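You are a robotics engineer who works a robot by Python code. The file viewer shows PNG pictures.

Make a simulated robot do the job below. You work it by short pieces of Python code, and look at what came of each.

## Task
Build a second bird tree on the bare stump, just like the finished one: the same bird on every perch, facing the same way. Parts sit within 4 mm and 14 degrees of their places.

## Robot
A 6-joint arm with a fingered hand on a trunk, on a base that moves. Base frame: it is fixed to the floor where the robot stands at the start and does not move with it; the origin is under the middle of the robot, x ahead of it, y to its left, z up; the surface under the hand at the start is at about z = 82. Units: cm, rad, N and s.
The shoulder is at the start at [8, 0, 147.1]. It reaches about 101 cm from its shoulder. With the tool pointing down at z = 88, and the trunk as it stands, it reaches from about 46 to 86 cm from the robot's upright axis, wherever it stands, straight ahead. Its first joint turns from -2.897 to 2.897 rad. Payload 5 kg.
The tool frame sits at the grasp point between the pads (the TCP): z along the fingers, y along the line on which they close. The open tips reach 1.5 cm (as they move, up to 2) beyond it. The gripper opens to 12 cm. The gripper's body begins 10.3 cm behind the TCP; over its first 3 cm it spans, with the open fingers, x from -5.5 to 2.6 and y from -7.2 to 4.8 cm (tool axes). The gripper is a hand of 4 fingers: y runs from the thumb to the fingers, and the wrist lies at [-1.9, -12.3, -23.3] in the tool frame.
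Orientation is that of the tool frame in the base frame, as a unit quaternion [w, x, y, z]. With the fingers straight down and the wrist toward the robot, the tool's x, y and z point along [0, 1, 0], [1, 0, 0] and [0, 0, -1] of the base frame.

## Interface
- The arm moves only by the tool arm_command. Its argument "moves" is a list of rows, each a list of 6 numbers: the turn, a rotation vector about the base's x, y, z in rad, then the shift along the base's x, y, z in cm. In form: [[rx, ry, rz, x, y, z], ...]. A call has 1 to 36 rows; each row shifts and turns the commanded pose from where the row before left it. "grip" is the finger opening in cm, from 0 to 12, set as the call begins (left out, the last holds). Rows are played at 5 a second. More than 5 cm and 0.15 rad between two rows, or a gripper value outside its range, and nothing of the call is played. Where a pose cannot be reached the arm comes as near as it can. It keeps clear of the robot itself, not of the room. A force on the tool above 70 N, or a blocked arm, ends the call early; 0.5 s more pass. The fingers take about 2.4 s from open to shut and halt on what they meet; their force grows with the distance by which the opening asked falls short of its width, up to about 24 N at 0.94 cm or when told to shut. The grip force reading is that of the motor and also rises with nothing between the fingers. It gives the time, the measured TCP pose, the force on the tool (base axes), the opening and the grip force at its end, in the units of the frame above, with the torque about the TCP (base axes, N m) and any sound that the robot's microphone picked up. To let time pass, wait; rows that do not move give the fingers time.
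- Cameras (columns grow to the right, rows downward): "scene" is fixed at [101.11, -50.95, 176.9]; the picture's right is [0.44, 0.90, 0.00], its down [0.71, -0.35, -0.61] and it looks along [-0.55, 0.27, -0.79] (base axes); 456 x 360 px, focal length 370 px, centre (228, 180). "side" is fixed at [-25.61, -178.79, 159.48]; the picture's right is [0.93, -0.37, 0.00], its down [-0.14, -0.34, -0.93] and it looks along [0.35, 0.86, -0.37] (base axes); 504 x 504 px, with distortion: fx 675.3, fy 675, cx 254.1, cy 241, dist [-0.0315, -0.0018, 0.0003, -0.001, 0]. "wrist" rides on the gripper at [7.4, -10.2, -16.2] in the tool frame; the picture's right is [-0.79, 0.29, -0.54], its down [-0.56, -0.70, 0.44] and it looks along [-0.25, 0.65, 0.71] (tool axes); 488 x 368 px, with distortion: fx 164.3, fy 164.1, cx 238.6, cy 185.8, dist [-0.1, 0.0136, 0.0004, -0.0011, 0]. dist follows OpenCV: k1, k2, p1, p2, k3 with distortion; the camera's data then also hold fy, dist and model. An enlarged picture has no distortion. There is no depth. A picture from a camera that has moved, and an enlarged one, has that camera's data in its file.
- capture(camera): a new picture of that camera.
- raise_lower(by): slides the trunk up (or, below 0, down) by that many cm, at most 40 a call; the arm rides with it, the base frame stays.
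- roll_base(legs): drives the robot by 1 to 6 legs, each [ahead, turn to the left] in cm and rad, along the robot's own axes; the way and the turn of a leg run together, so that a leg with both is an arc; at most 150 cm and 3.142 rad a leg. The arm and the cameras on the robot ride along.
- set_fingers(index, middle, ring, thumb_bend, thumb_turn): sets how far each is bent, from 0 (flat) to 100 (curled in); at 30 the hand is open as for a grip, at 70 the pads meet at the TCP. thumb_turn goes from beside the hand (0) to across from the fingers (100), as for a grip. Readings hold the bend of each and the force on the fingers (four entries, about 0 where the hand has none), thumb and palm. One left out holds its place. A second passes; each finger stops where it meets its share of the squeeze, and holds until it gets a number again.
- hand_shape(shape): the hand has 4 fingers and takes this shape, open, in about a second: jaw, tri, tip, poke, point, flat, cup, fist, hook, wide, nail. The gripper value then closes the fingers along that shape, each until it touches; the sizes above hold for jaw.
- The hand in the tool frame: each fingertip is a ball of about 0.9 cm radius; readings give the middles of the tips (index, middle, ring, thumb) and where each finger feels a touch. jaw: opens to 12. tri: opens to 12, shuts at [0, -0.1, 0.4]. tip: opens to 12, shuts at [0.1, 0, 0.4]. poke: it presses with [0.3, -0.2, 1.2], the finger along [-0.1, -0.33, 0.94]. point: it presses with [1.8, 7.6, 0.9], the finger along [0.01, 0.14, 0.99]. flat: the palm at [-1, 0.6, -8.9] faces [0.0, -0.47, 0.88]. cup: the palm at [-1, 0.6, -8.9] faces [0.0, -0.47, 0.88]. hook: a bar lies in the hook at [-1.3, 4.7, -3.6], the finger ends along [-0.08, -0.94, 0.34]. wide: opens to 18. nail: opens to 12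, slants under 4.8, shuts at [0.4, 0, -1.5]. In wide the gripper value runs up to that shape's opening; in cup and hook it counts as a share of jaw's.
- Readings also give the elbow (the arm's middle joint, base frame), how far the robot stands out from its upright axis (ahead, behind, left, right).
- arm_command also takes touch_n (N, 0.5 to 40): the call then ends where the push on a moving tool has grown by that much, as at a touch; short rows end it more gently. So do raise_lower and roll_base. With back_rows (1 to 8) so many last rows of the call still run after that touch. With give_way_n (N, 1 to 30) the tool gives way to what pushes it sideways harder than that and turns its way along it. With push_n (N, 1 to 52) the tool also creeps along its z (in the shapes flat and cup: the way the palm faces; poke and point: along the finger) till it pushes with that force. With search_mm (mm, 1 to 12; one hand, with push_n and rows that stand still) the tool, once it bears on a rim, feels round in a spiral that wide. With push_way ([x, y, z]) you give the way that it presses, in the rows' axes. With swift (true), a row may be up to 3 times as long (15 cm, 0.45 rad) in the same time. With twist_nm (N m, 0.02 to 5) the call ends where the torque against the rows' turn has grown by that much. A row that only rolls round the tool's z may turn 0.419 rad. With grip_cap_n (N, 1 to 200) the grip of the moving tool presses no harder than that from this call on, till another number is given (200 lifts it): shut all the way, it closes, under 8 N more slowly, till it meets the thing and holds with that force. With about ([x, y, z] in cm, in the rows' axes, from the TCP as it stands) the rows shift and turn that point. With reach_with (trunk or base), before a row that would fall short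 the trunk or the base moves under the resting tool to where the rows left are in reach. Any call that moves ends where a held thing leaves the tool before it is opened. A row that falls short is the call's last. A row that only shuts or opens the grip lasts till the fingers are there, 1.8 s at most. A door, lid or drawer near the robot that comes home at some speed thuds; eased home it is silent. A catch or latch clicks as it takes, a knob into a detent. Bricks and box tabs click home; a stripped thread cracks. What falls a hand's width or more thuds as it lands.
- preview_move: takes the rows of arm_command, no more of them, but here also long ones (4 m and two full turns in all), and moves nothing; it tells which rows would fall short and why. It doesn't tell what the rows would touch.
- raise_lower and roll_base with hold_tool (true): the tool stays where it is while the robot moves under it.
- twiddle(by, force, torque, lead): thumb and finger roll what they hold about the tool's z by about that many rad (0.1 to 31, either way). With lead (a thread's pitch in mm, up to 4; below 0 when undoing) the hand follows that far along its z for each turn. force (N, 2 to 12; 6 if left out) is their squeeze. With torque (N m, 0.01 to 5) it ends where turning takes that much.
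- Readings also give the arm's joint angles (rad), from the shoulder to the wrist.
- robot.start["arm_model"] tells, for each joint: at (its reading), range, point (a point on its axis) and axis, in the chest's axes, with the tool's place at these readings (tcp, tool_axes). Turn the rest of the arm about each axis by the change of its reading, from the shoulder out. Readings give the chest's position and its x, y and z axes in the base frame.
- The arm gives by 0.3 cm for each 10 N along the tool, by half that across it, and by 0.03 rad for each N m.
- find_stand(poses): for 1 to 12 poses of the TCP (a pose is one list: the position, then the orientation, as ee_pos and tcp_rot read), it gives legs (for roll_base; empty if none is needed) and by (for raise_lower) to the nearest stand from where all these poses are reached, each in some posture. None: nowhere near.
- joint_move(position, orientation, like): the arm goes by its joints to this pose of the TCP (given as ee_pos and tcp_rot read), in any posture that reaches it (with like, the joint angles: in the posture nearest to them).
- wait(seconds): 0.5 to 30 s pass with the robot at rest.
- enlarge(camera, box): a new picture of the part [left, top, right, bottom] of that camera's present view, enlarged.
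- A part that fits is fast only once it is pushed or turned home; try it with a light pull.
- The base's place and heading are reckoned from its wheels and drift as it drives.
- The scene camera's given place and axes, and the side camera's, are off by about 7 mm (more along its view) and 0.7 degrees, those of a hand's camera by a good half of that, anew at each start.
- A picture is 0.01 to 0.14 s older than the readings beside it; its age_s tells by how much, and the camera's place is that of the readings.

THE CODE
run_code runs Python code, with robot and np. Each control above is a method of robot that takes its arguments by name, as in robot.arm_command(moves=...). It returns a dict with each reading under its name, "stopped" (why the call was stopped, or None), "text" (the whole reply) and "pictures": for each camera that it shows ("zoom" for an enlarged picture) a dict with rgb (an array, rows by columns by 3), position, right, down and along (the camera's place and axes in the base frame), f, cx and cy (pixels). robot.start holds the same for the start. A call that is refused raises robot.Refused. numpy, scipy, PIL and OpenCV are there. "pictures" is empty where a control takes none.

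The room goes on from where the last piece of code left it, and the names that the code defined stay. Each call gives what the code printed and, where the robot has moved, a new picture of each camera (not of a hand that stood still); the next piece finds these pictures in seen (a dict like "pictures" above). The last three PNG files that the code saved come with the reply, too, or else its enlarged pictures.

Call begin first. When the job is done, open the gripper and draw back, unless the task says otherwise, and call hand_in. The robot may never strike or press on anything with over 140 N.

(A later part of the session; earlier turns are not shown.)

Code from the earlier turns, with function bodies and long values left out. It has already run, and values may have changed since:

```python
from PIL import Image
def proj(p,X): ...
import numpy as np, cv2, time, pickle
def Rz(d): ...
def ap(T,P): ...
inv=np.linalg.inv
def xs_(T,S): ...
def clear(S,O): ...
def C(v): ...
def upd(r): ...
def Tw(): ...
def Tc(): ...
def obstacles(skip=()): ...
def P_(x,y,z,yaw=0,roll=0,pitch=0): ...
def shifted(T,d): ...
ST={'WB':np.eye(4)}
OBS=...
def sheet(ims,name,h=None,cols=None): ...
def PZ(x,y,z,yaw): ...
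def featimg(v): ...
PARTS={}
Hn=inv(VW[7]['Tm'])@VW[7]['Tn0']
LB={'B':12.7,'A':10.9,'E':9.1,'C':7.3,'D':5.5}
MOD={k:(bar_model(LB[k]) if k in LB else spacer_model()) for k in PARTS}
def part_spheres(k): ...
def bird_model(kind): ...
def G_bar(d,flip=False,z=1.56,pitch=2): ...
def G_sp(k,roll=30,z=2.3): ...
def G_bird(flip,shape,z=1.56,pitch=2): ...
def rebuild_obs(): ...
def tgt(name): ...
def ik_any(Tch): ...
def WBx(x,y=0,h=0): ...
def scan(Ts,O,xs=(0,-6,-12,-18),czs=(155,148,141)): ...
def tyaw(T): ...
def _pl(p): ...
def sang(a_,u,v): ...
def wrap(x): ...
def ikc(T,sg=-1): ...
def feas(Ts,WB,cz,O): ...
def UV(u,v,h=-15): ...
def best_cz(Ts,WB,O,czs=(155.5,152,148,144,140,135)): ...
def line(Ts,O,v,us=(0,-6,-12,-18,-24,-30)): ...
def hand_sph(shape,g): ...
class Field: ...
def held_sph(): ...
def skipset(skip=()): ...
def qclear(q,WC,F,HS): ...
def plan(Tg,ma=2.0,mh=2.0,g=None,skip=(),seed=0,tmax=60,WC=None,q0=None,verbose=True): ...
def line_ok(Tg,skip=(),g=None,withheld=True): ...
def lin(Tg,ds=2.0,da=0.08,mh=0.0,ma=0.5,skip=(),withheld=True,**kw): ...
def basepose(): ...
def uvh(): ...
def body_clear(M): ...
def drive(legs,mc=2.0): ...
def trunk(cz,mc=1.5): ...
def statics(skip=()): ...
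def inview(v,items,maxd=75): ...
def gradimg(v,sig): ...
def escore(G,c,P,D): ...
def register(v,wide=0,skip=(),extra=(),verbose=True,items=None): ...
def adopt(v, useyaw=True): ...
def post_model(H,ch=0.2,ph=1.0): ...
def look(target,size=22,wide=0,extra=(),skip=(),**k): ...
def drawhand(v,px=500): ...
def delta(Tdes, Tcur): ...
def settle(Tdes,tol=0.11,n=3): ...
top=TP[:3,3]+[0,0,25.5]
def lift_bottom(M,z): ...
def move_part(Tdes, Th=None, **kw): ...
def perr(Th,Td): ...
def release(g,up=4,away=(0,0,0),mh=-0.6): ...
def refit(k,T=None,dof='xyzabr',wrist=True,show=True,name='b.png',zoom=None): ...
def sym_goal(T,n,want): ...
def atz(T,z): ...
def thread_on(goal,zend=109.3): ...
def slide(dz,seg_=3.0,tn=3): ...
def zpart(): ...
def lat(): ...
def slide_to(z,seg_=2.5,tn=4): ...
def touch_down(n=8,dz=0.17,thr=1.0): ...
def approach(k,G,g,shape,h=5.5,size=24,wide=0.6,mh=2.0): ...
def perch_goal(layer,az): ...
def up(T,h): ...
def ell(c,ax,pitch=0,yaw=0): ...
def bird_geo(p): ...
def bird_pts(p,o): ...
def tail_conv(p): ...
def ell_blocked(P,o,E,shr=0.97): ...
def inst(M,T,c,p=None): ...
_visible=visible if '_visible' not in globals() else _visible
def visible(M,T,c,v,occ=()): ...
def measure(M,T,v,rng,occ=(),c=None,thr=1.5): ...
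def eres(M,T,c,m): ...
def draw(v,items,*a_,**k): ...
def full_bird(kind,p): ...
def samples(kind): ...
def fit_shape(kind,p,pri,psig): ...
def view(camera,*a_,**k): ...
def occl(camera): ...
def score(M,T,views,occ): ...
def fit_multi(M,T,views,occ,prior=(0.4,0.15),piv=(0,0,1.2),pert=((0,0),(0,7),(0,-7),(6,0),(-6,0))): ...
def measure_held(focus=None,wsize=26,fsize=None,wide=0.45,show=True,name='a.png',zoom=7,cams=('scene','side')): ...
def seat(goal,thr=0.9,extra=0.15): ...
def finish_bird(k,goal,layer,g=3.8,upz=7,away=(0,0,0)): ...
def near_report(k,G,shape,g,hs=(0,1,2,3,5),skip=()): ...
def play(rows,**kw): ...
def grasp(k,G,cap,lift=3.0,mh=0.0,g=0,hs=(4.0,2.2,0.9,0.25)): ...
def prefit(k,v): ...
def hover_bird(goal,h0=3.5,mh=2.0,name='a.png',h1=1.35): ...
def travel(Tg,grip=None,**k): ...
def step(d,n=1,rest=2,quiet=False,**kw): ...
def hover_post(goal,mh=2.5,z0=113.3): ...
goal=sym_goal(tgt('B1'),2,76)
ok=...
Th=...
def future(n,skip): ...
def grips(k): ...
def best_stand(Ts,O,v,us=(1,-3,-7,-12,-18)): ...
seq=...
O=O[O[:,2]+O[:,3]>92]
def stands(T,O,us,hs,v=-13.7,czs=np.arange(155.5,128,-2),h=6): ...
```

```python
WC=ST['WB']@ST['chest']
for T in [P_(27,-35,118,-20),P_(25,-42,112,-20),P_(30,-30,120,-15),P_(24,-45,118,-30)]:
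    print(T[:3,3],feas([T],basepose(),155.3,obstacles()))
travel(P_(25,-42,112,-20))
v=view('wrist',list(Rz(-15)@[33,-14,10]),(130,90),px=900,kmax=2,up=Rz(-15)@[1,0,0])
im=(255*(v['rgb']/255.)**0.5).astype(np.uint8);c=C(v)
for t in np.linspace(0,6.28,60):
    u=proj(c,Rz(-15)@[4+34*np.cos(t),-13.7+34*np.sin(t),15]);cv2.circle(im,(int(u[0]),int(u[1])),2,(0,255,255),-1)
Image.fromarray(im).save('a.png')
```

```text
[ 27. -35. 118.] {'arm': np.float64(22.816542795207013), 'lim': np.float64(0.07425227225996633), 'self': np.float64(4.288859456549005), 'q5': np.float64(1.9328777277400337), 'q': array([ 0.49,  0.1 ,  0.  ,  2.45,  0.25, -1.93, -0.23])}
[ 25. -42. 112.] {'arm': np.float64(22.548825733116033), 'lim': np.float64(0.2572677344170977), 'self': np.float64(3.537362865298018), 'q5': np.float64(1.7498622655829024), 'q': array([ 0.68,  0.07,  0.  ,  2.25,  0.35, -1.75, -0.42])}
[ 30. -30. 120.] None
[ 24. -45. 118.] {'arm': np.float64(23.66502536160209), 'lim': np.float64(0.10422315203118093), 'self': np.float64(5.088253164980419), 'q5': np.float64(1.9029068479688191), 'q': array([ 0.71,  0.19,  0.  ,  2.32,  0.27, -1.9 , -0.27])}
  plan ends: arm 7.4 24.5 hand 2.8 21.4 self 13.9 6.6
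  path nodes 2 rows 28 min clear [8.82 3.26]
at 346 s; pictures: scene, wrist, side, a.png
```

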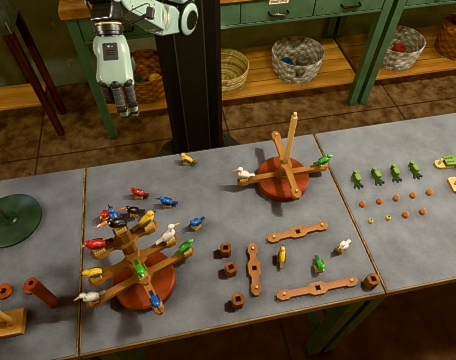

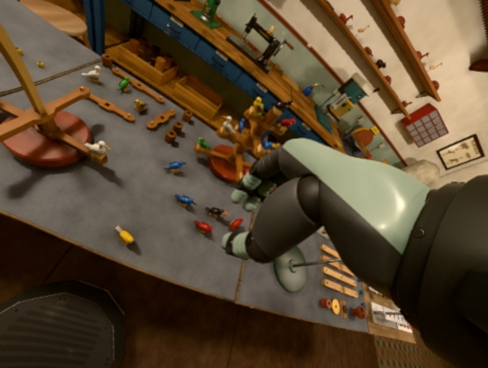

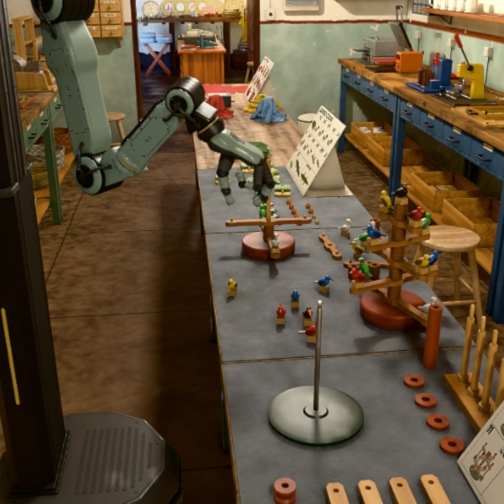

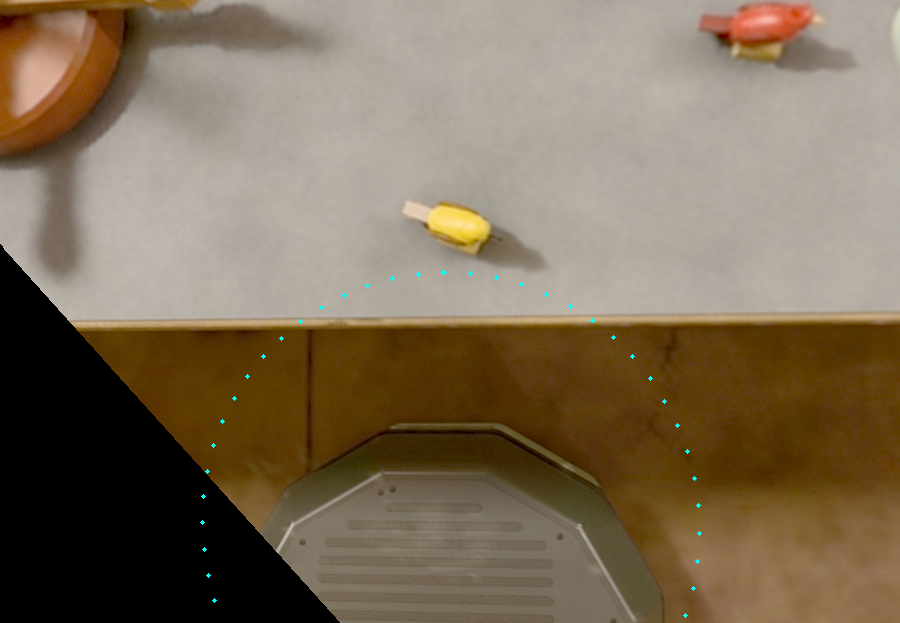

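```python
travel(P_(10,-50,100,-25))
v=view('wrist',list(Rz(-15)@[33,-14,10]),(150,110),px=900,kmax=2,up=Rz(-15)@[1,0,0])
im=(255*(v['rgb']/255.)**0.45).astype(np.uint8);c=C(v)
for t in np.linspace(0,6.28,60):
    u=proj(c,Rz(-15)@[4+34*np.cos(t),-13.7+34*np.sin(t),5]);cv2.circle(im,(int(u[0]),int(u[1])),2,(0,255,255),-1)
Image.fromarray(im).save('a.png')
```

```text
plan ends: arm 24.5 24.0 hand 21.4 16.7 self 6.6 3.7
  path nodes 2 rows 12 min clear [24.02 16.67]
at 351 s; pictures: scene, wrist, side, a.png
```

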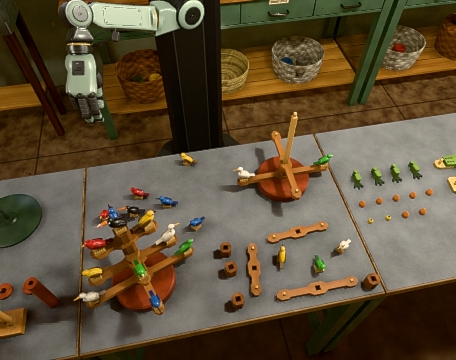

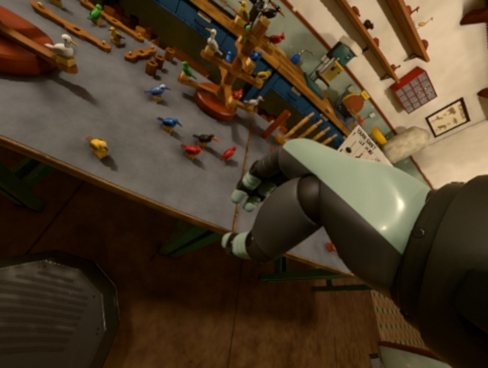

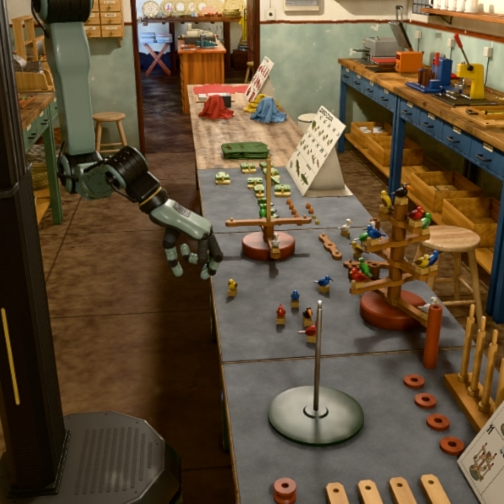

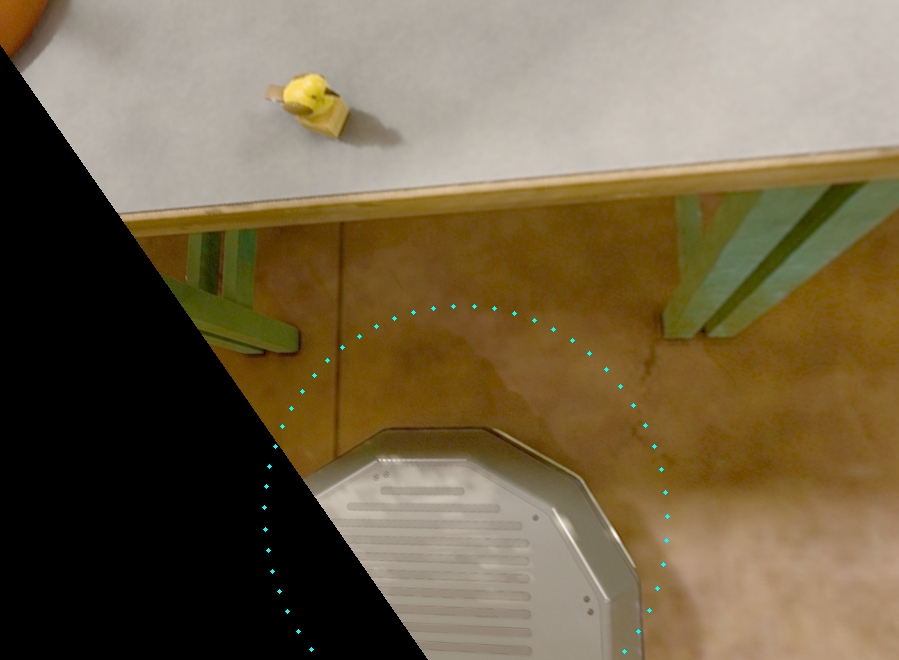

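```python
def relocate(target=None,size=40,wide=1.5):
    if target is None:
        c=(Tw()@Hn)[:3,3];target=Rz(-15)@np.clip(Rz(15)@c,[45,-35,82],[70,5,82])
    v=view('wrist',target,size);register(v,wide=wide,extra=[(MOD[ST['held']],Tw()@inv(ST['G']))] if ST['held'] else [])
    if v['q_']<0.35: raise RuntimeError('poor registration')
    adopt(v);print('  uvh',uvh());return v
travel(P_(34,-30,119,-15) if False else P_(36,-32,116,-18))
drive([[16,0],[0,np.radians(-30)]])
v=relocate([45,-32,82],44)
Image.fromarray(draw(v,inview(v,statics()),px=600,occ=False)).save('a.png')
```

```text
plan ends: arm 24.0 25.5 hand 16.7 20.2 self 3.7 8.6
  path nodes 2 rows 21 min clear [24.05 17.35]
  drove: clear 6.3 stopped None uvh [  3.68 -13.44 -44.57]
  reg [-0.24 -0.38  0.07] [-0.08 -0.1  -0.48] 1034/2984 tcp shift [-0.32 -0.41  0.09]
Traceback (most recent call last):
  File "code68", line 10, in <module>
    v=relocate([45,-32,82],44)
  File "code68", line 6, in relocate
    if v['q_']<0.35: raise RuntimeError('poor registration')
                     ^^^^^^^^^^^^^^^^^^^^^^^^^^^^^^^^^^^^^^^
RuntimeError: poor registration
at 360 s; pictures: scene, wrist, side, 1391_zoom.png, 1392_zoom.png, 1393_zoom.png
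```

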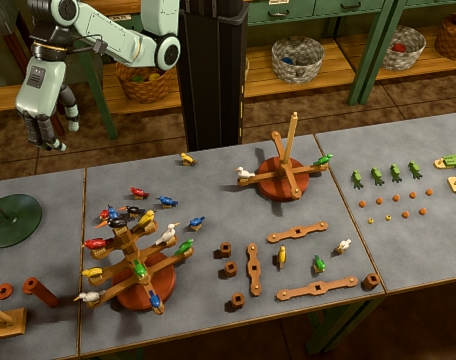

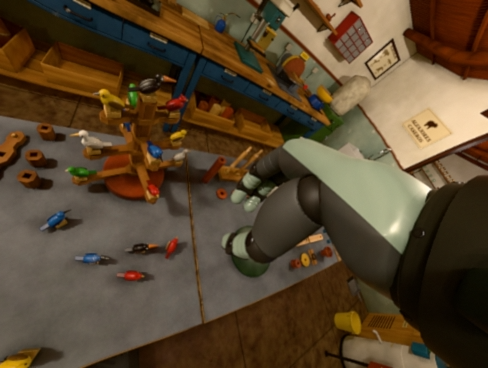

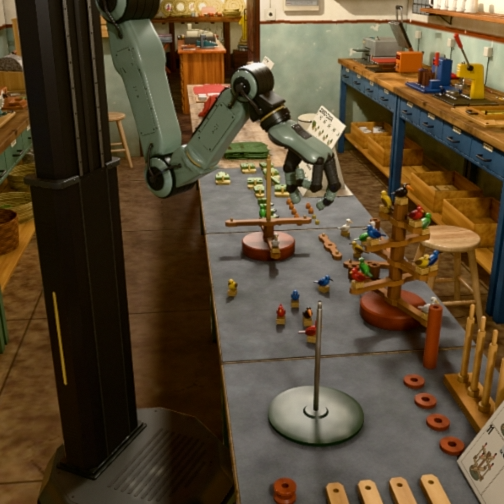

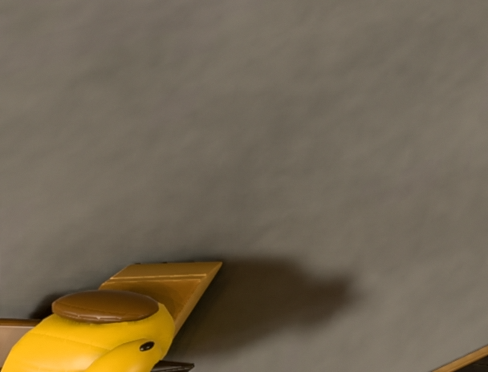

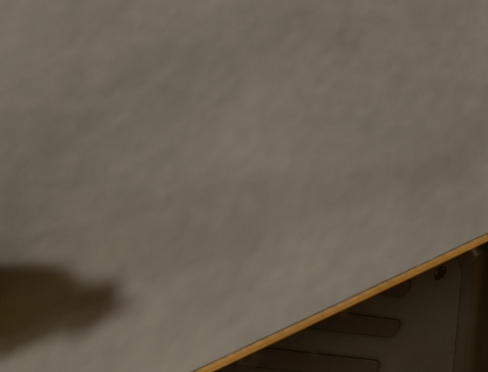

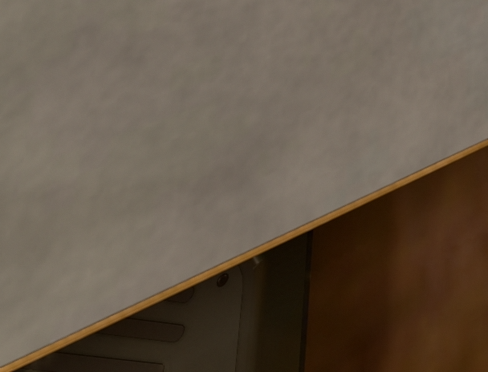

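```python
src=open('lib8.py').read()
_visible0=_visible
def _visible(M,T,c,v,occ=()):
    vis=_visible0(M,T,c,v,occ);featimg(v);uv=proj(c,ap(T,M['P'][vis])).astype(int);vis[np.where(vis)[0][v['bad'][uv[:,1],uv[:,0]]>0]]=False;return vis
v=view('wrist',[47,-44,82],40);register(v,wide=1.5)
Image.fromarray(draw(v,inview(v,statics()),px=700,occ=True)).save('a.png')
```

```text
reg [-0.16 -0.36  0.12] [-0.1  -0.01 -0.47] 1546/2541 tcp shift [-0.26 -0.4   0.14]
at 360 s; pictures: a.png
```

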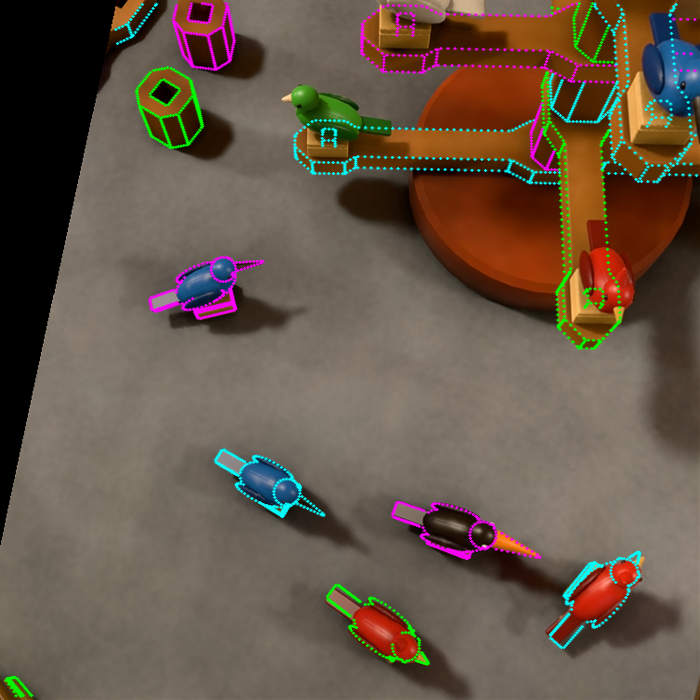

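```python
adopt(v);print(uvh())
O=obstacles();O=O[O[:,2]+O[:,3]>92]
for off in(0,6,12):
    T=PARTS['white2']@PZ(0,0,0,off)@G_bird(1,'jaw',1.7,0);print(off,[(cz,(lambda m:None if m is None else (round(m['arm'],1),m['q'][3].round(2)))(feas([T,shifted(T,[0,0,6])],basepose(),cz,O))) for cz in(153,152,151,150)])
trunk(151.5)
Gg=PZ(0,0,0,9)@G_bird(1,'jaw',1.72,0)
v=approach('white2',Gg,3.4,'jaw',h=6.5);prefit('white2',v)
sheet([view('scene',top,(30,30),px=450),view('side',top,(30,30),px=450)],'a.png')
```

```text
[  3.82 -13.53 -45.04]
0 [(153, (np.float64(0.3), np.float64(0.59))), (152, (np.float64(0.2), np.float64(0.67))), (151, (np.float64(0.1), np.float64(0.74))), (150, (np.float64(0.1), np.float64(0.8)))]
6 [(153, (np.float64(1.3), np.float64(0.55))), (152, (np.float64(1.1), np.float64(0.64))), (151, (np.float64(1.0), np.float64(0.71))), (150, (np.float64(1.0), np.float64(0.77)))]
12 [(153, (np.float64(2.3), np.float64(0.49))), (152, (np.float64(2.0), np.float64(0.59))), (151, (np.float64(1.9), np.float64(0.67))), (150, (np.float64(1.8), np.float64(0.73)))]
  plan ends: arm 21.9 4.2 hand 12.8 8.3 self 8.5 11.1
  path nodes 3 rows 36 min clear [4.17 6.86]
  reg [ 0.14  0.06 -0.11] [0.03 0.05 0.08] 580/775 tcp shift [ 0.13  0.08 -0.12]
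  true-cmd [ 0.21  0.15 -0.12] [-0.33  0.17 -0.07]
  descent clearance (arm, hand, self, joint) [ 1.48  2.65 11.28  0.62] to part 0.49
  fit [73.56 -2.89 81.82] yaw -74.4 tilt(0.0 0.0) moved [ 0.07 -0.02  0.  ] [0.   0.   0.31] ['wr 152/217', 'sc 180/303', 'si 216/283']
  wrist score 0.49
at 378 s; pictures: scene, wrist, side, b.png, a.png
```

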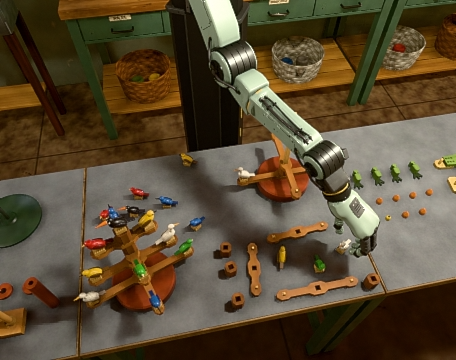

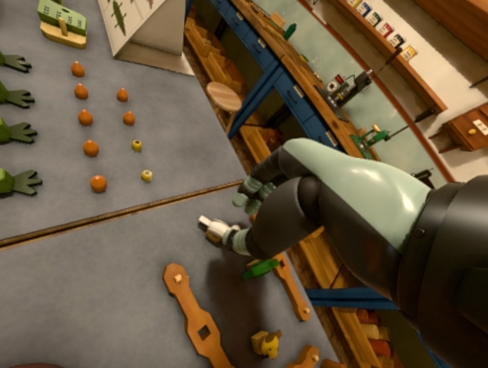

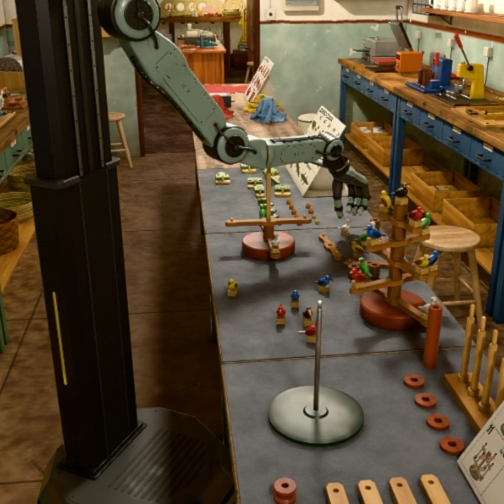

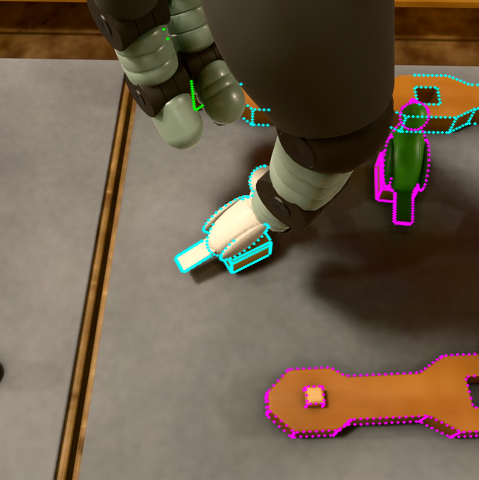

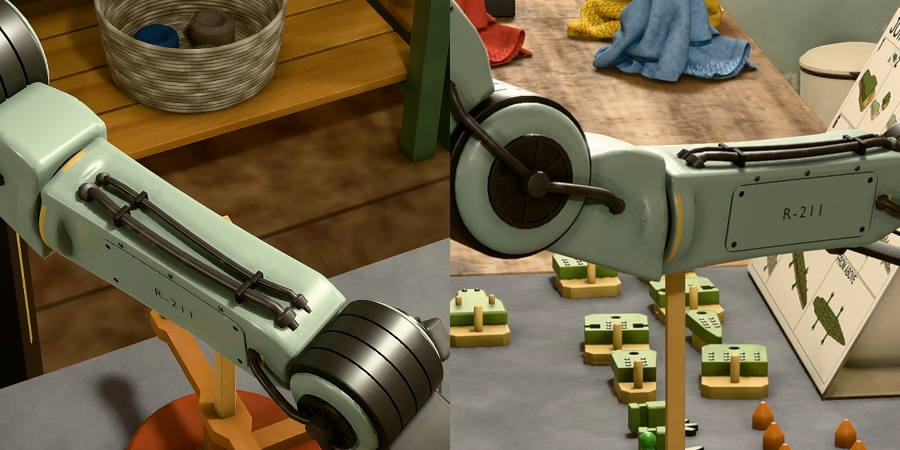

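```python
grasp('white2',Gg,8,6.5)
ST['G']=G_bird(1,'jaw',1.72,0)
Th=measure_held(wsize=24,zoom=9)
# staging place: put down with hand yaw ~80, pick again with hand yaw ~-100
O=obstacles(('white2',))
for (x,y) in [(52,-26),(50,-28),(46,-28),(42,-30),(38,-32)]:
    for psi in(70,85):
        Tp=PZ(x,y,81.82,psi-90);Ta=Tp@G_bird(1,'jaw',1.7,0);Tb=Tp@G_bird(0,'tri',1.7,0)
        a1=best_cz([Ta,shifted(Ta,[0,0,7])],basepose(),O,czs=(155.5,151.5,147))
        print(x,y,psi,'put',a1,clear(xs_(Ta,hand_sph('jaw',3.4)),O).round(1),'take',[best_cz([Tb,shifted(Tb,[0,0,7])],UV(u,-13.7),O) for u in(-7,-12,-18)],clear(xs_(Tb,hand_sph('tri',3.4)),O).round(1))
```

```text
at grip [-0.01  0.02  0.05] [0.3, 0.0, 0.0, 0.0, 1.6, 0.0]
  raised [-0.01  0.03  0.05] [0.4, 0.0, 0.0, 0.1, 0.0, 0.0]
  closed 1.2 8.0 [5.2, 2.7, 0.0, 0.1, 8.4, 0.0] [[0.83, 0.82, 0.44], [-1.28, 0.88, 0.5], None, [0.01, -1.22, 0.45]]
  lifted 1.26 [6.0, 2.8, 0.1, 0.0, 8.7, 0.0]
  reg [ 0.03 -0.18 -0.06] [ 0.05  0.01 -0.03] 469/621 tcp shift [ 0.03 -0.17 -0.06]
  scores [0.47 0.43 0.42 0.36 0.35]
  fit [73.43 -3.12 88.28] yaw -69.0 tilt(-1.8 3.3) moved [-0.02  0.01  0.01] [0.79 0.11 0.44] ['wr 116/143', 'sc 106/184', 'si 97/191']
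52 -26 70 put (155.5, np.float64(5.4216932142358445)) 3.6 take [(155.5, np.float64(2.83097687985299)), (148, np.float64(2.5984379496713697)), (135, np.float64(2.4056697265507525))] 3.0
52 -26 85 put (155.5, np.float64(2.857297611240959)) 3.9 take [(155.5, np.float64(2.6246738732502344)), (152, np.float64(2.4935892129615738)), (144, np.float64(2.374874074771399))] 3.1
50 -28 70 put (155.5, np.float64(6.052715224746814)) 1.2 take [(155.5, np.float64(4.565549428613513)), (148, np.float64(4.4289949999470934)), (140, np.float64(4.308658375842706))] 0.9
50 -28 85 put (155.5, np.float64(3.6170278494043178)) 1.3 take [(155.5, np.float64(3.974145466398813)), (155.5, np.float64(3.9307803991058208)), (148, np.float64(3.9576774285797924))] 0.6
46 -28 70 put (155.5, np.float64(9.634351887724193)) 2.8 take [(155.5, np.float64(3.9115592745245316)), (155.5, np.float64(3.8764277511937504)), (148, np.float64(3.913657384108097))] 1.4
46 -28 85 put (155.5, np.float64(7.02267504559526)) 2.0 take [(155.5, np.float64(3.5591044274250994)), (155.5, np.float64(3.575767702183338)), (152, np.float64(3.5837286186074913))] 0.7
42 -30 70 put (155.5, np.float64(10.131167163255583)) 3.5 take [(155.5, np.float64(4.60185090743448)), (155.5, np.float64(4.601921559851849)), (152, np.float64(4.602087763613497))] 3.2
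42 -30 85 put (155.5, np.float64(9.274689094350132)) 3.8 take [(155.5, np.float64(4.807291109299184)), (155.5, np.float64(4.807454524848188)), (155.5, np.float64(4.807555201899406))] 3.0
38 -32 70 put (155.5, np.float64(10.130899034773307)) 3.3 take [(155.5, np.float64(5.770020517210562)), (155.5, np.float64(5.770220548880231)), (155.5, np.float64(5.770429471231938))] 1.9
38 -32 85 put (155.5, np.float64(9.87063916074035)) 2.5 take [(155.5, np.float64(6.673894900936435)), (155.5, np.float64(6.67412922800641)), (155.5, np.float64(6.674401489291614))] 1.5
at 390 s; pictures: scene, wrist, side, a.png
```

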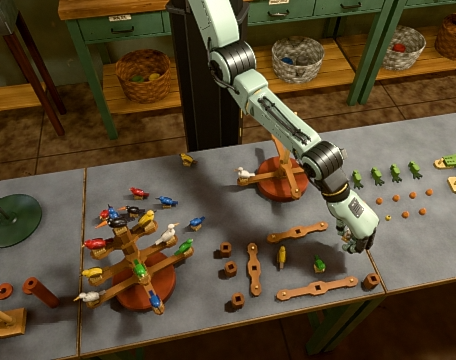

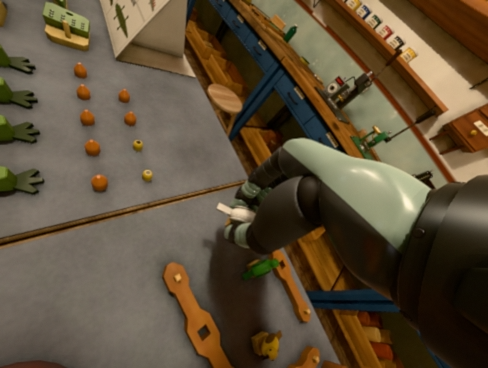

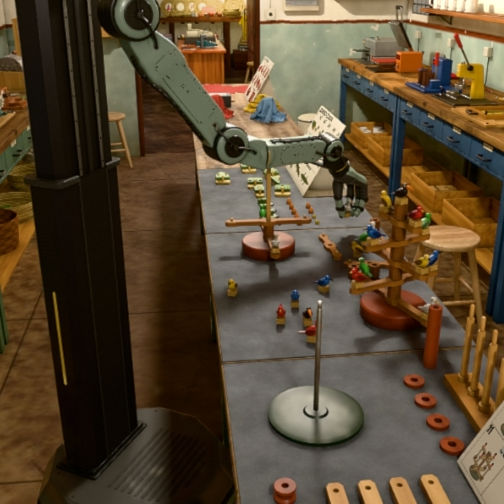

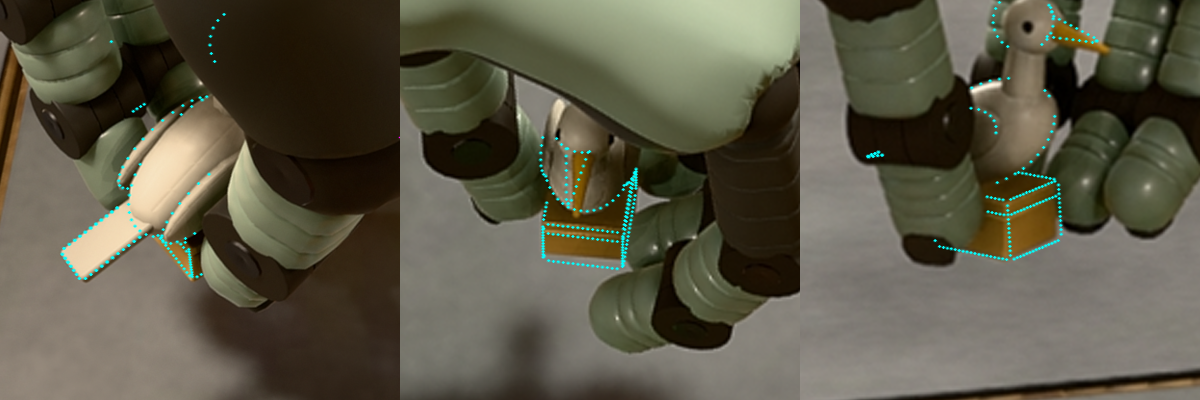

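```python
def put_down(Tp,g=3.4,upz=8):
    k=ST['held'];travel(up(Tp,3.0)@ST['G'])
    Th=measure_held(Tp[:3,3]+[0,0,2],wide=0.6,show=False);adopt(ST['vv'][0],False);perr(Th,Tp)
    print('  clearance',line_ok(Tp@ST['G'],withheld=False))
    move_part(up(Tp,0.6));ST['Th']=up(Tp,0.6)
    for i in range(9):
        ff0=np.array(ST['r']['finger forces']);r=step([0,0,-0.13],1,3)
        if r['mean force'][2]>0.9: break
    ST['Th']=Tp.copy();release(g,upz)
    refit(k,Tp,dof='xyr',zoom=9);perr(PARTS[k],Tp)
Tp=PZ(40.5,-29.5,81.82,-3);OBS['tmp']=xs_(Tp,part_spheres('white2'))
print(near_report('blue2',G_bird(0,'tri',1.7,0),'tri',3.2),near_report('blue1',G_bird(1,'jaw',1.7,0),'jaw',3.2),near_report('sN',G_sp(3,30,2.5),'tri',4.4),near_report('yellow1',G_bird(1,'jaw',1.7,0),'jaw',3.2));del OBS['tmp']
put_down(Tp)
```

```text
{'blue2': np.float64(0.41)} {'blue1': np.float64(0.42)} {'tree': np.float64(0.89), 'sN': np.float64(0.69)} {'yellow1': np.float64(0.42)}
  plan ends: arm 2.2 9.2 hand 6.3 2.8 self 11.3 8.1
  path nodes 4 rows 27 min clear [3.7  2.23]
  reg [-0.09 -0.02  0.01] [-0.11 -0.01  0.05] 355/502 tcp shift [-0.09 -0.05 -0.01]
  scores [0.55 0.54 0.51 0.51 0.4 ]
  fit [40.49 -29.64 84.62] yaw -1.0 tilt(4.4 1.8) moved [-0.  0. -0.] [ 0.01  0.04 -0.01] ['wr 132/149', 'sc 93/147', 'si 110/185']
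  part-goal [-0.01 -0.14  2.8 ] rot [-1.72  4.46  2.04]
  clearance [9.3  3.38 7.68 0.08]
  z 82.49 F [-0.1, 0.32, -0.14] ff [5.5, 3.5, 0.0, 8.9]
  z 82.26 F [-0.29, -0.16, 0.24] ff [4.9, 2.8, 0.0, 7.6]
  z 82.20 F [-0.34, 0.12, -0.29] ff [4.9, 2.8, 0.1, 7.7]
  z 81.99 F [0.03, -0.18, -0.04] ff [4.9, 2.8, 0.0, 7.7]
  z 81.94 F [0.07, -0.14, 0.82] ff [5.0, 2.9, 0.0, 9.5]
  z 81.92 F [-0.57, -0.15, 5.01] ff [5.2, 3.0, 0.0, 13.7]
  released: opening 3.51 ff [0.0, 0.0, 0.1, 0.0, 0.2, 0.0]
Traceback (most recent call last):
  File "code72", line 14, in <module>
    put_down(Tp)
    ~~~~~~~~^^^^
  File "code72", line 10, in put_down
    ST['Th']=Tp.copy();release(g,upz)
                       ~~~~~~~^^^^^^^
  File "code42", line 5, in release
    r=lin(shifted(Tc(),np.array(away)+[0,0,up]),ds=1.0,mh=mh,skip=(k,));return r
RuntimeError: line check [ 9.66  1.94  7.51 -0.04]
at 407 s; pictures: scene, wrist, side, 1491_zoom.png, 1492_zoom.png, 1493_zoom.png
```

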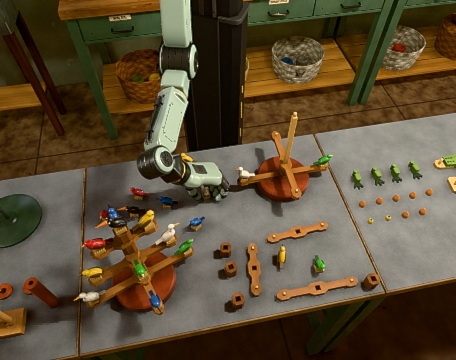

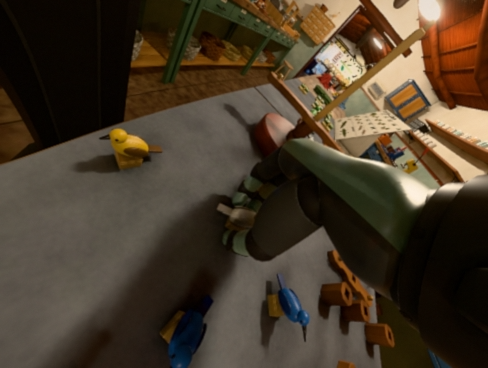

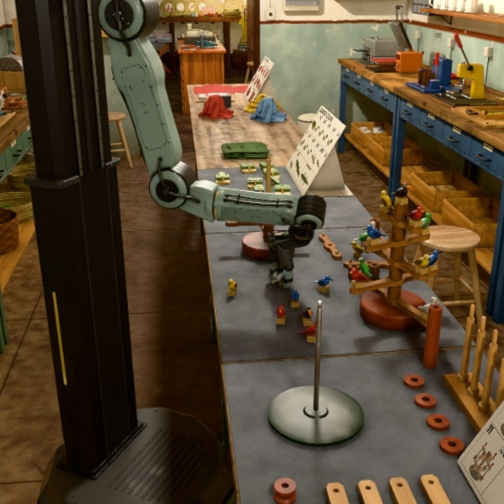

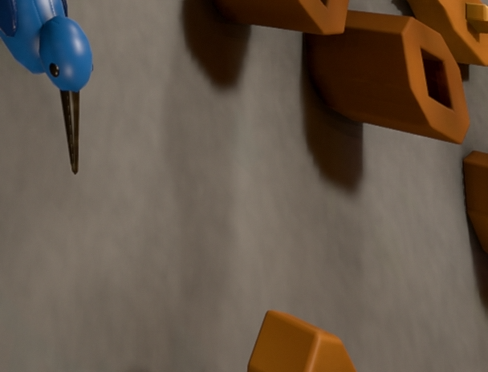

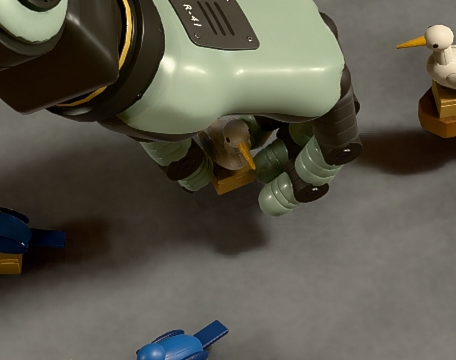

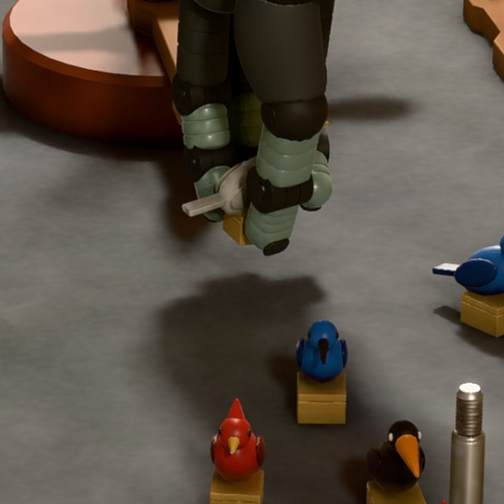

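```python
lin(shifted(Tc(),[0,0,3.5]),ds=1.0,mh=-0.6,skip=('white2',))
trunk(155.7,mc=0.0)
refit('white2',Tp,dof='xyr',zoom=9,name='c.png');perr(PARTS['white2'],Tp)
O=obstacles();O=O[O[:,2]+O[:,3]>92]
Gs=G_sp(0,32,2.5);T=PARTS['sC']@Gs
print([(cz,(lambda m:None if m is None else (round(m['arm'],1),m['q'][3].round(2)))(feas([T,shifted(T,[0,0,6])],basepose(),cz,O))) for cz in(143,142,141,140,139,138)])
print(near_report('sC',Gs,'tri',4.6))
```

```text
reg [ 0.01  0.06 -0.02] [-0.07  0.08  0.05] 249/358 tcp shift [-0.02  0.04 -0.05]
  fit [40.51 -29.44 81.82] yaw -1.7 tilt(0.0 0.0) moved [0.01 0.06 0.  ] [0.   0.   1.31] ['wr 166/223', 'sc 174/299', 'si 211/309']
  part-goal [0.01 0.06 0.  ] rot [0.   0.   1.31]
[(143, (np.float64(3.7), np.float64(0.32))), (142, (np.float64(3.7), np.float64(0.47))), (141, (np.float64(3.7), np.float64(0.56))), (140, (np.float64(3.7), np.float64(0.63))), (139, (np.float64(3.7), np.float64(0.69))), (138, (np.float64(3.7), np.float64(0.74)))]
{'E': np.float64(0.44), 'sC': np.float64(0.78)}
at 409 s; pictures: scene, wrist, side, c.png
```

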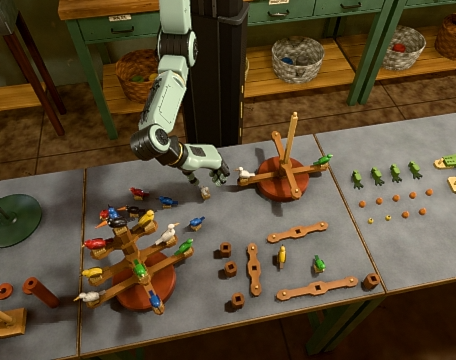

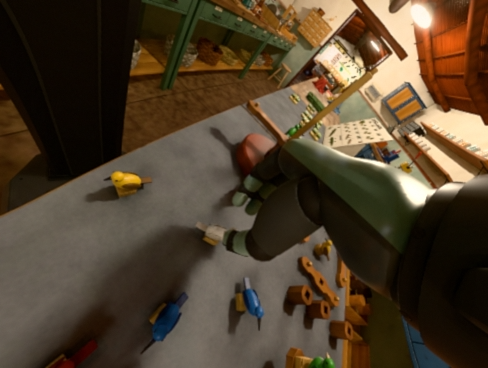

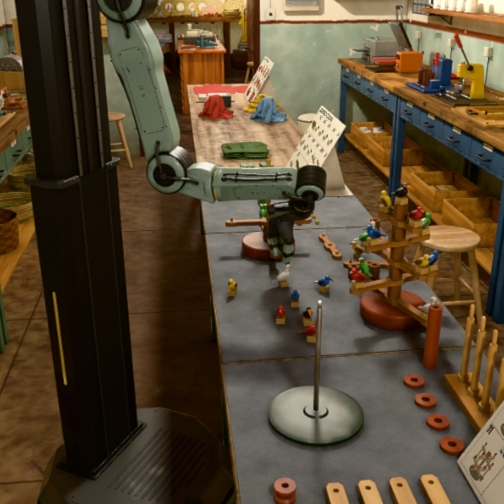

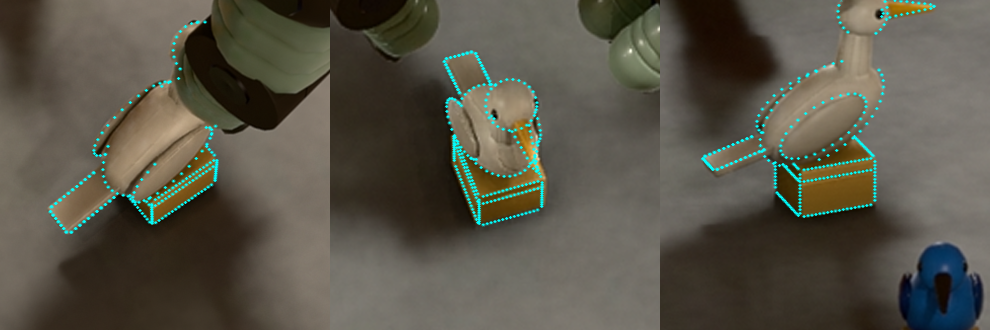

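```python
def approach(k,G,g,shape,h=5.5,size=24,wide=0.6,mh=2.0,cz=None):
    Tg=shifted(PARTS[k]@G,[0,0,h]);dz=0 if cz is None else max(0,ST['chest'][2,3]-cz)
    if cz is not None and cz>ST['chest'][2,3]: trunk(cz)
    ex=max(0,6-dz) if ST['r']['shape']!=shape else 0
    travel(shifted(Tg,[0,0,dz+ex]),mh=mh,grip=g if ST['r']['shape']==shape else None)
    if ST['r']['shape']!=shape:
        F=Field(obstacles());c=F.d(xs_(Tc(),hand_sph('jaw',12)))
        if c<1.0: raise RuntimeError('no room to change shape %.1f'%c)
        upd(robot.hand_shape(shape=shape));play([[0]*6]*6,grip=g)
    if dz>0.4: trunk(cz)
    if ex or dz>0.4: lin(Tg,mh=0.3);play([[0,0,0,0,0,0.1],[0,0,0,0,0,-0.1],[0]*6,[0]*6])
    v=look(PARTS[k][:3,3]+[0,0,1],size,wide=wide);adopt(v,False)
    print('  descent clearance (arm, hand, self, joint)',line_ok(PARTS[k]@G,skip=(k,)),'to part',clear(xs_(PARTS[k]@G,hand_sph(shape,g)),OBS[k]).round(2))
    Image.fromarray(draw(v,inview(v,statics()),px=420)).save('b.png');return v
v=approach('sC',Gs,4.6,'tri',h=5,cz=140);prefit('sC',v)
```

```text
plan ends: arm 10.7 10.2 hand 2.7 17.1 self 7.6 13.4
  path nodes 2 rows 28 min clear [5.61 2.39]
  reg [ 0.09 -0.05  0.06] [ 0.01 -0.03  0.14] 199/238 tcp shift [ 0.1  -0.02  0.06]
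  true-cmd [ 0.06 -0.1   0.13] [-0.03 -0.13  0.06]
  descent clearance (arm, hand, self, joint) [ 3.69  0.61 13.42  0.59] to part 0.79
  fit [84.83 -1.97 81.80] yaw -15.9 tilt(0.0 0.0) moved [-0.01  0.    0.  ] [ 0.    0.   -0.24] ['wr 55/65', 'sc 2/3', 'si 113/172']
  wrist score 0.58
at 425 s; pictures: scene, wrist, side, b.png
```

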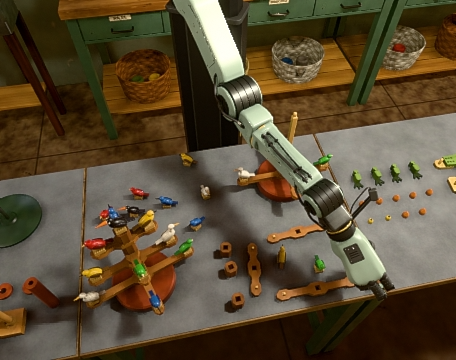

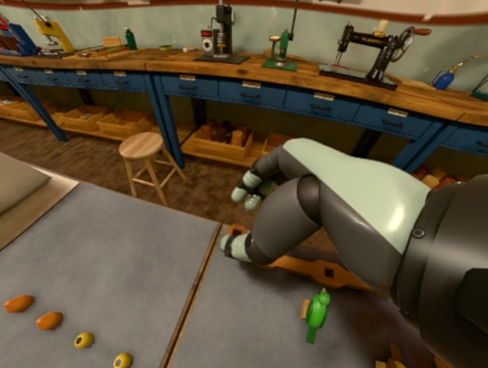

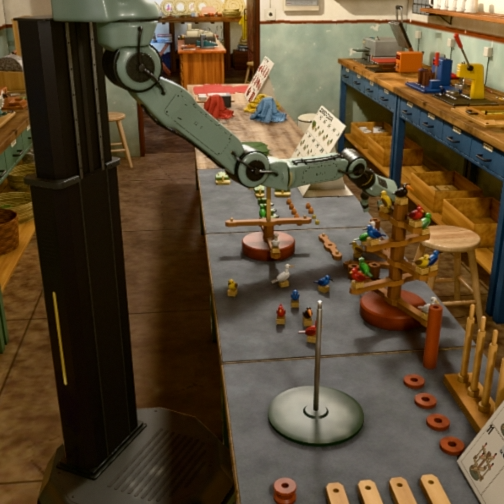

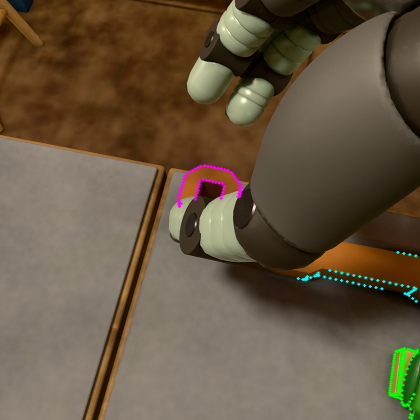

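```python
grasp('sC',Gs,12,6)
trunk(155.5)
Th=measure_held(wsize=24,wide=0.45)
travel(P_(62,-26,121,-18,28))
drive([[0,np.radians(30)],[-15.8,0]])
v=relocate([42,-22,82],40)
```

```text
at grip [ 0.01 -0.12  0.02] [0.0, 0.0, 0.0, 0.0, 0.0, 0.0]
  closed 2.42 12.6 [5.5, 5.0, 0.0, 0.0, 10.7, 0.0] [[0.9, 1.21, 0.4], [-0.95, 1.18, 0.58], None, [0.04, -1.78, 0.27]]
  lifted 2.41 [5.5, 4.9, 0.0, 0.0, 10.6, 0.0]
  reg [ 0.04 -0.02  0.03] [ 0.14 -0.06  0.01] 341/494 tcp shift [0.06 0.02 0.03]
  fit [84.51 -1.85 102.93] yaw -16.3 tilt(0.7 -1.6) moved [-0.11  0.14  0.  ] [ 1.47  0.72 -0.49] ['wr 124/133', 'sc 1/3', 'si 87/124']
  plan ends: arm 10.1 23.4 hand 19.1 17.4 self 13.3 10.7
  path nodes 2 rows 24 min clear [10.56 17.44]
  drove: clear 12.1 stopped None uvh [-11.18 -13.59 -15.99]
  reg [-0.2   0.19  0.06] [ 0.23 -0.03  0.4 ] 1325/1940 tcp shift [-0.22  0.33  0.08]
  uvh [-11.23 -13.69 -15.59]
at 448 s; pictures: scene, wrist, side, a.png
```

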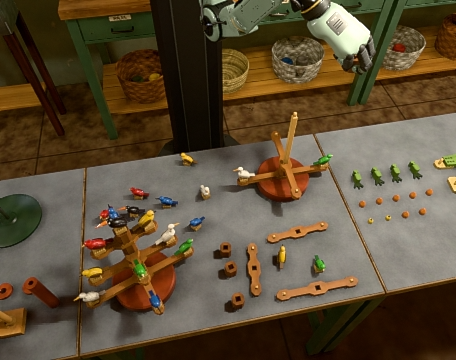

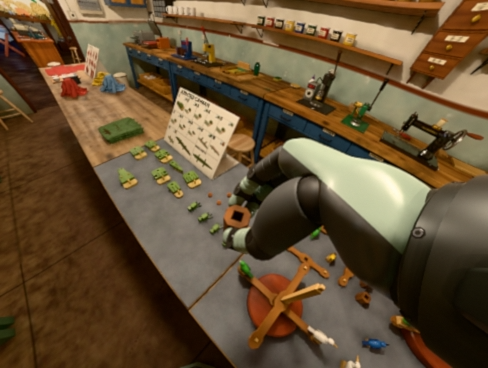

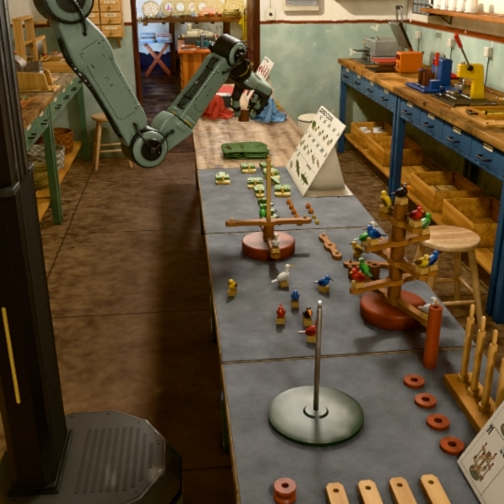

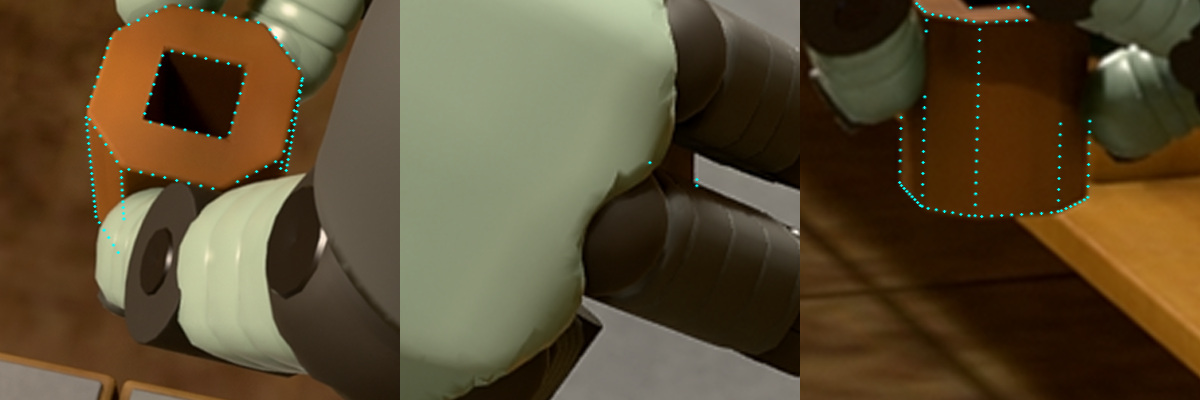

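```python
def put_on_post(goal,mh=0.15):
    m=line_ok(goal@ST['G'],withheld=False)
    e=np.linalg.norm((ST['Th'][:3,3]-goal[:3,3])[:2])
    if m[0]<1.2 or m[1]<mh or m[3]<0.02 or e>0.16: raise RuntimeError('not ready %s %.2f'%(m,e))
    if not thread_on(goal,max(109.4,goal[2,3]+0.8)): return False
    if ST['held'] in LB and goal[2,3]<100:
        if not slide_to(103): return False
        Th=measure_held(show=False);perr(Th,goal);move_part(atz(goal,Th[2,3]-0.3),rest=1)
    if not slide_to(goal[2,3]+0.55): return False
    ok=touch_down();Th=measure_held();perr(Th,goal);return ok and abs(Th[2,3]-goal[2,3])<0.2
goal=sym_goal(tgt('S1'),4,-14)
Th=hover_post(goal)
ok=put_on_post(goal);print(ok)
```

```text
plan ends: arm 21.4 19.0 hand 14.2 1.7 self 10.7 8.2
  path nodes 2 rows 9 min clear [18.56  1.74]
  reg [-0.06  0.02  0.09] [ 0.02  0.03 -0.1 ] 916/1605 tcp shift [-0.07  0.    0.08]
  fit [45.86 -5.78 113.32] yaw -14.9 tilt(1.5 0.0) moved [-0.23 -0.17  0.  ] [0.08 1.26 0.07] ['wr 105/107', 'sc 14/19', 'si 67/125']
  part-goal [-0.14 -0.21 21.45] rot [-0.02  1.51  0.09]
  slide clearance [8.87 0.27 5.75 0.43]
  reg [-0.01  0.11 -0.01] [ 0.    0.05 -0.14] 936/1573 tcp shift [-0.03  0.08 -0.02]
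  fit [45.95 -5.55 111.87] yaw -15.2 tilt(-0.5 -0.6) moved [0.08 0.02 0.06] [ 0.52 -0.49  0.18] ['wr 108/114', 'sc 14/21', 'si 65/119']
  part-goal [-0.05  0.01 20.  ] rot [ 0.58 -0.45 -0.17]
  z 110.48 F [0.4, -0.01, 0.02] ff [5.8, 5.5, 0.0, 10.8]
  z 110.35 F [-0.12, -0.21, -0.2] ff [5.8, 5.5, 0.0, 11.0]
  z 110.19 F [-0.79, 0.1, 1.51] ff [5.8, 4.8, 0.0, 11.5]
  z 109.95 F [-1.57, -0.03, 0.38] ff [5.7, 5.1, 0.0, 11.9]
  z 109.52 F [-1.81, 0.67, 0.23] ff [5.5, 4.8, 0.0, 12.1]
  z 109.27 F [-1.83, 0.03, 0.52] ff [5.4, 4.7, 0.0, 12.2]
  z 106.91 F [0.76, -0.42, 1.35] ff [6.3, 6.7, 0.0, 10.4]
  z 104.29 F [1.16, -1.4, 1.14] ff [5.9, 6.3, 0.0, 10.2]
  z 101.79 F [0.21, 0.03, 0.36] ff [5.2, 5.2, 0.0, 10.3]
  z 99.17 F [-0.35, -0.2, -0.01] ff [5.1, 5.5, 0.0, 10.5]
  z 96.63 F [0.11, -0.82, 0.14] ff [5.7, 6.1, 0.1, 11.4]
  z 94.20 F [-0.19, -0.57, 0.58] ff [5.7, 5.8, 0.0, 11.4]
  z 92.56 F [-1.99, -0.4, 1.11] ff [5.4, 5.5, 0.0, 11.6]
  z 92.46 F [-1.29, -0.29, 0.28] ff [5.6, 5.6, 0.0, 11.4]
  z 92.07 F [-0.63, 0.13, 0.3] ff [5.6, 5.7, 0.1, 11.1]
  z 91.92 F [0.36, 1.68, 0.68] ff [6.0, 5.5, 0.0, 11.0]
  z 91.87 F [0.37, -0.02, 1.98] ff [6.3, 6.0, 0.1, 11.6]
  reg [-0.14  0.02 -0.08] [-0.03 -0.08 -0.14] 847/1274 tcp shift [-0.12 -0.01 -0.06]
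  fit [46.01 -5.57 91.82] yaw -14.9 tilt(-0.1 0.0) moved [0.07 0.07 0.02] [-0.13  0.27  0.34] ['wr 88/91', 'sc 18/25', 'si 85/111']
  part-goal [ 0.01 -0.01 -0.05] rot [-0.04 -0.08  0.12]
True
at 475 s; pictures: scene, wrist, side, a.png
```

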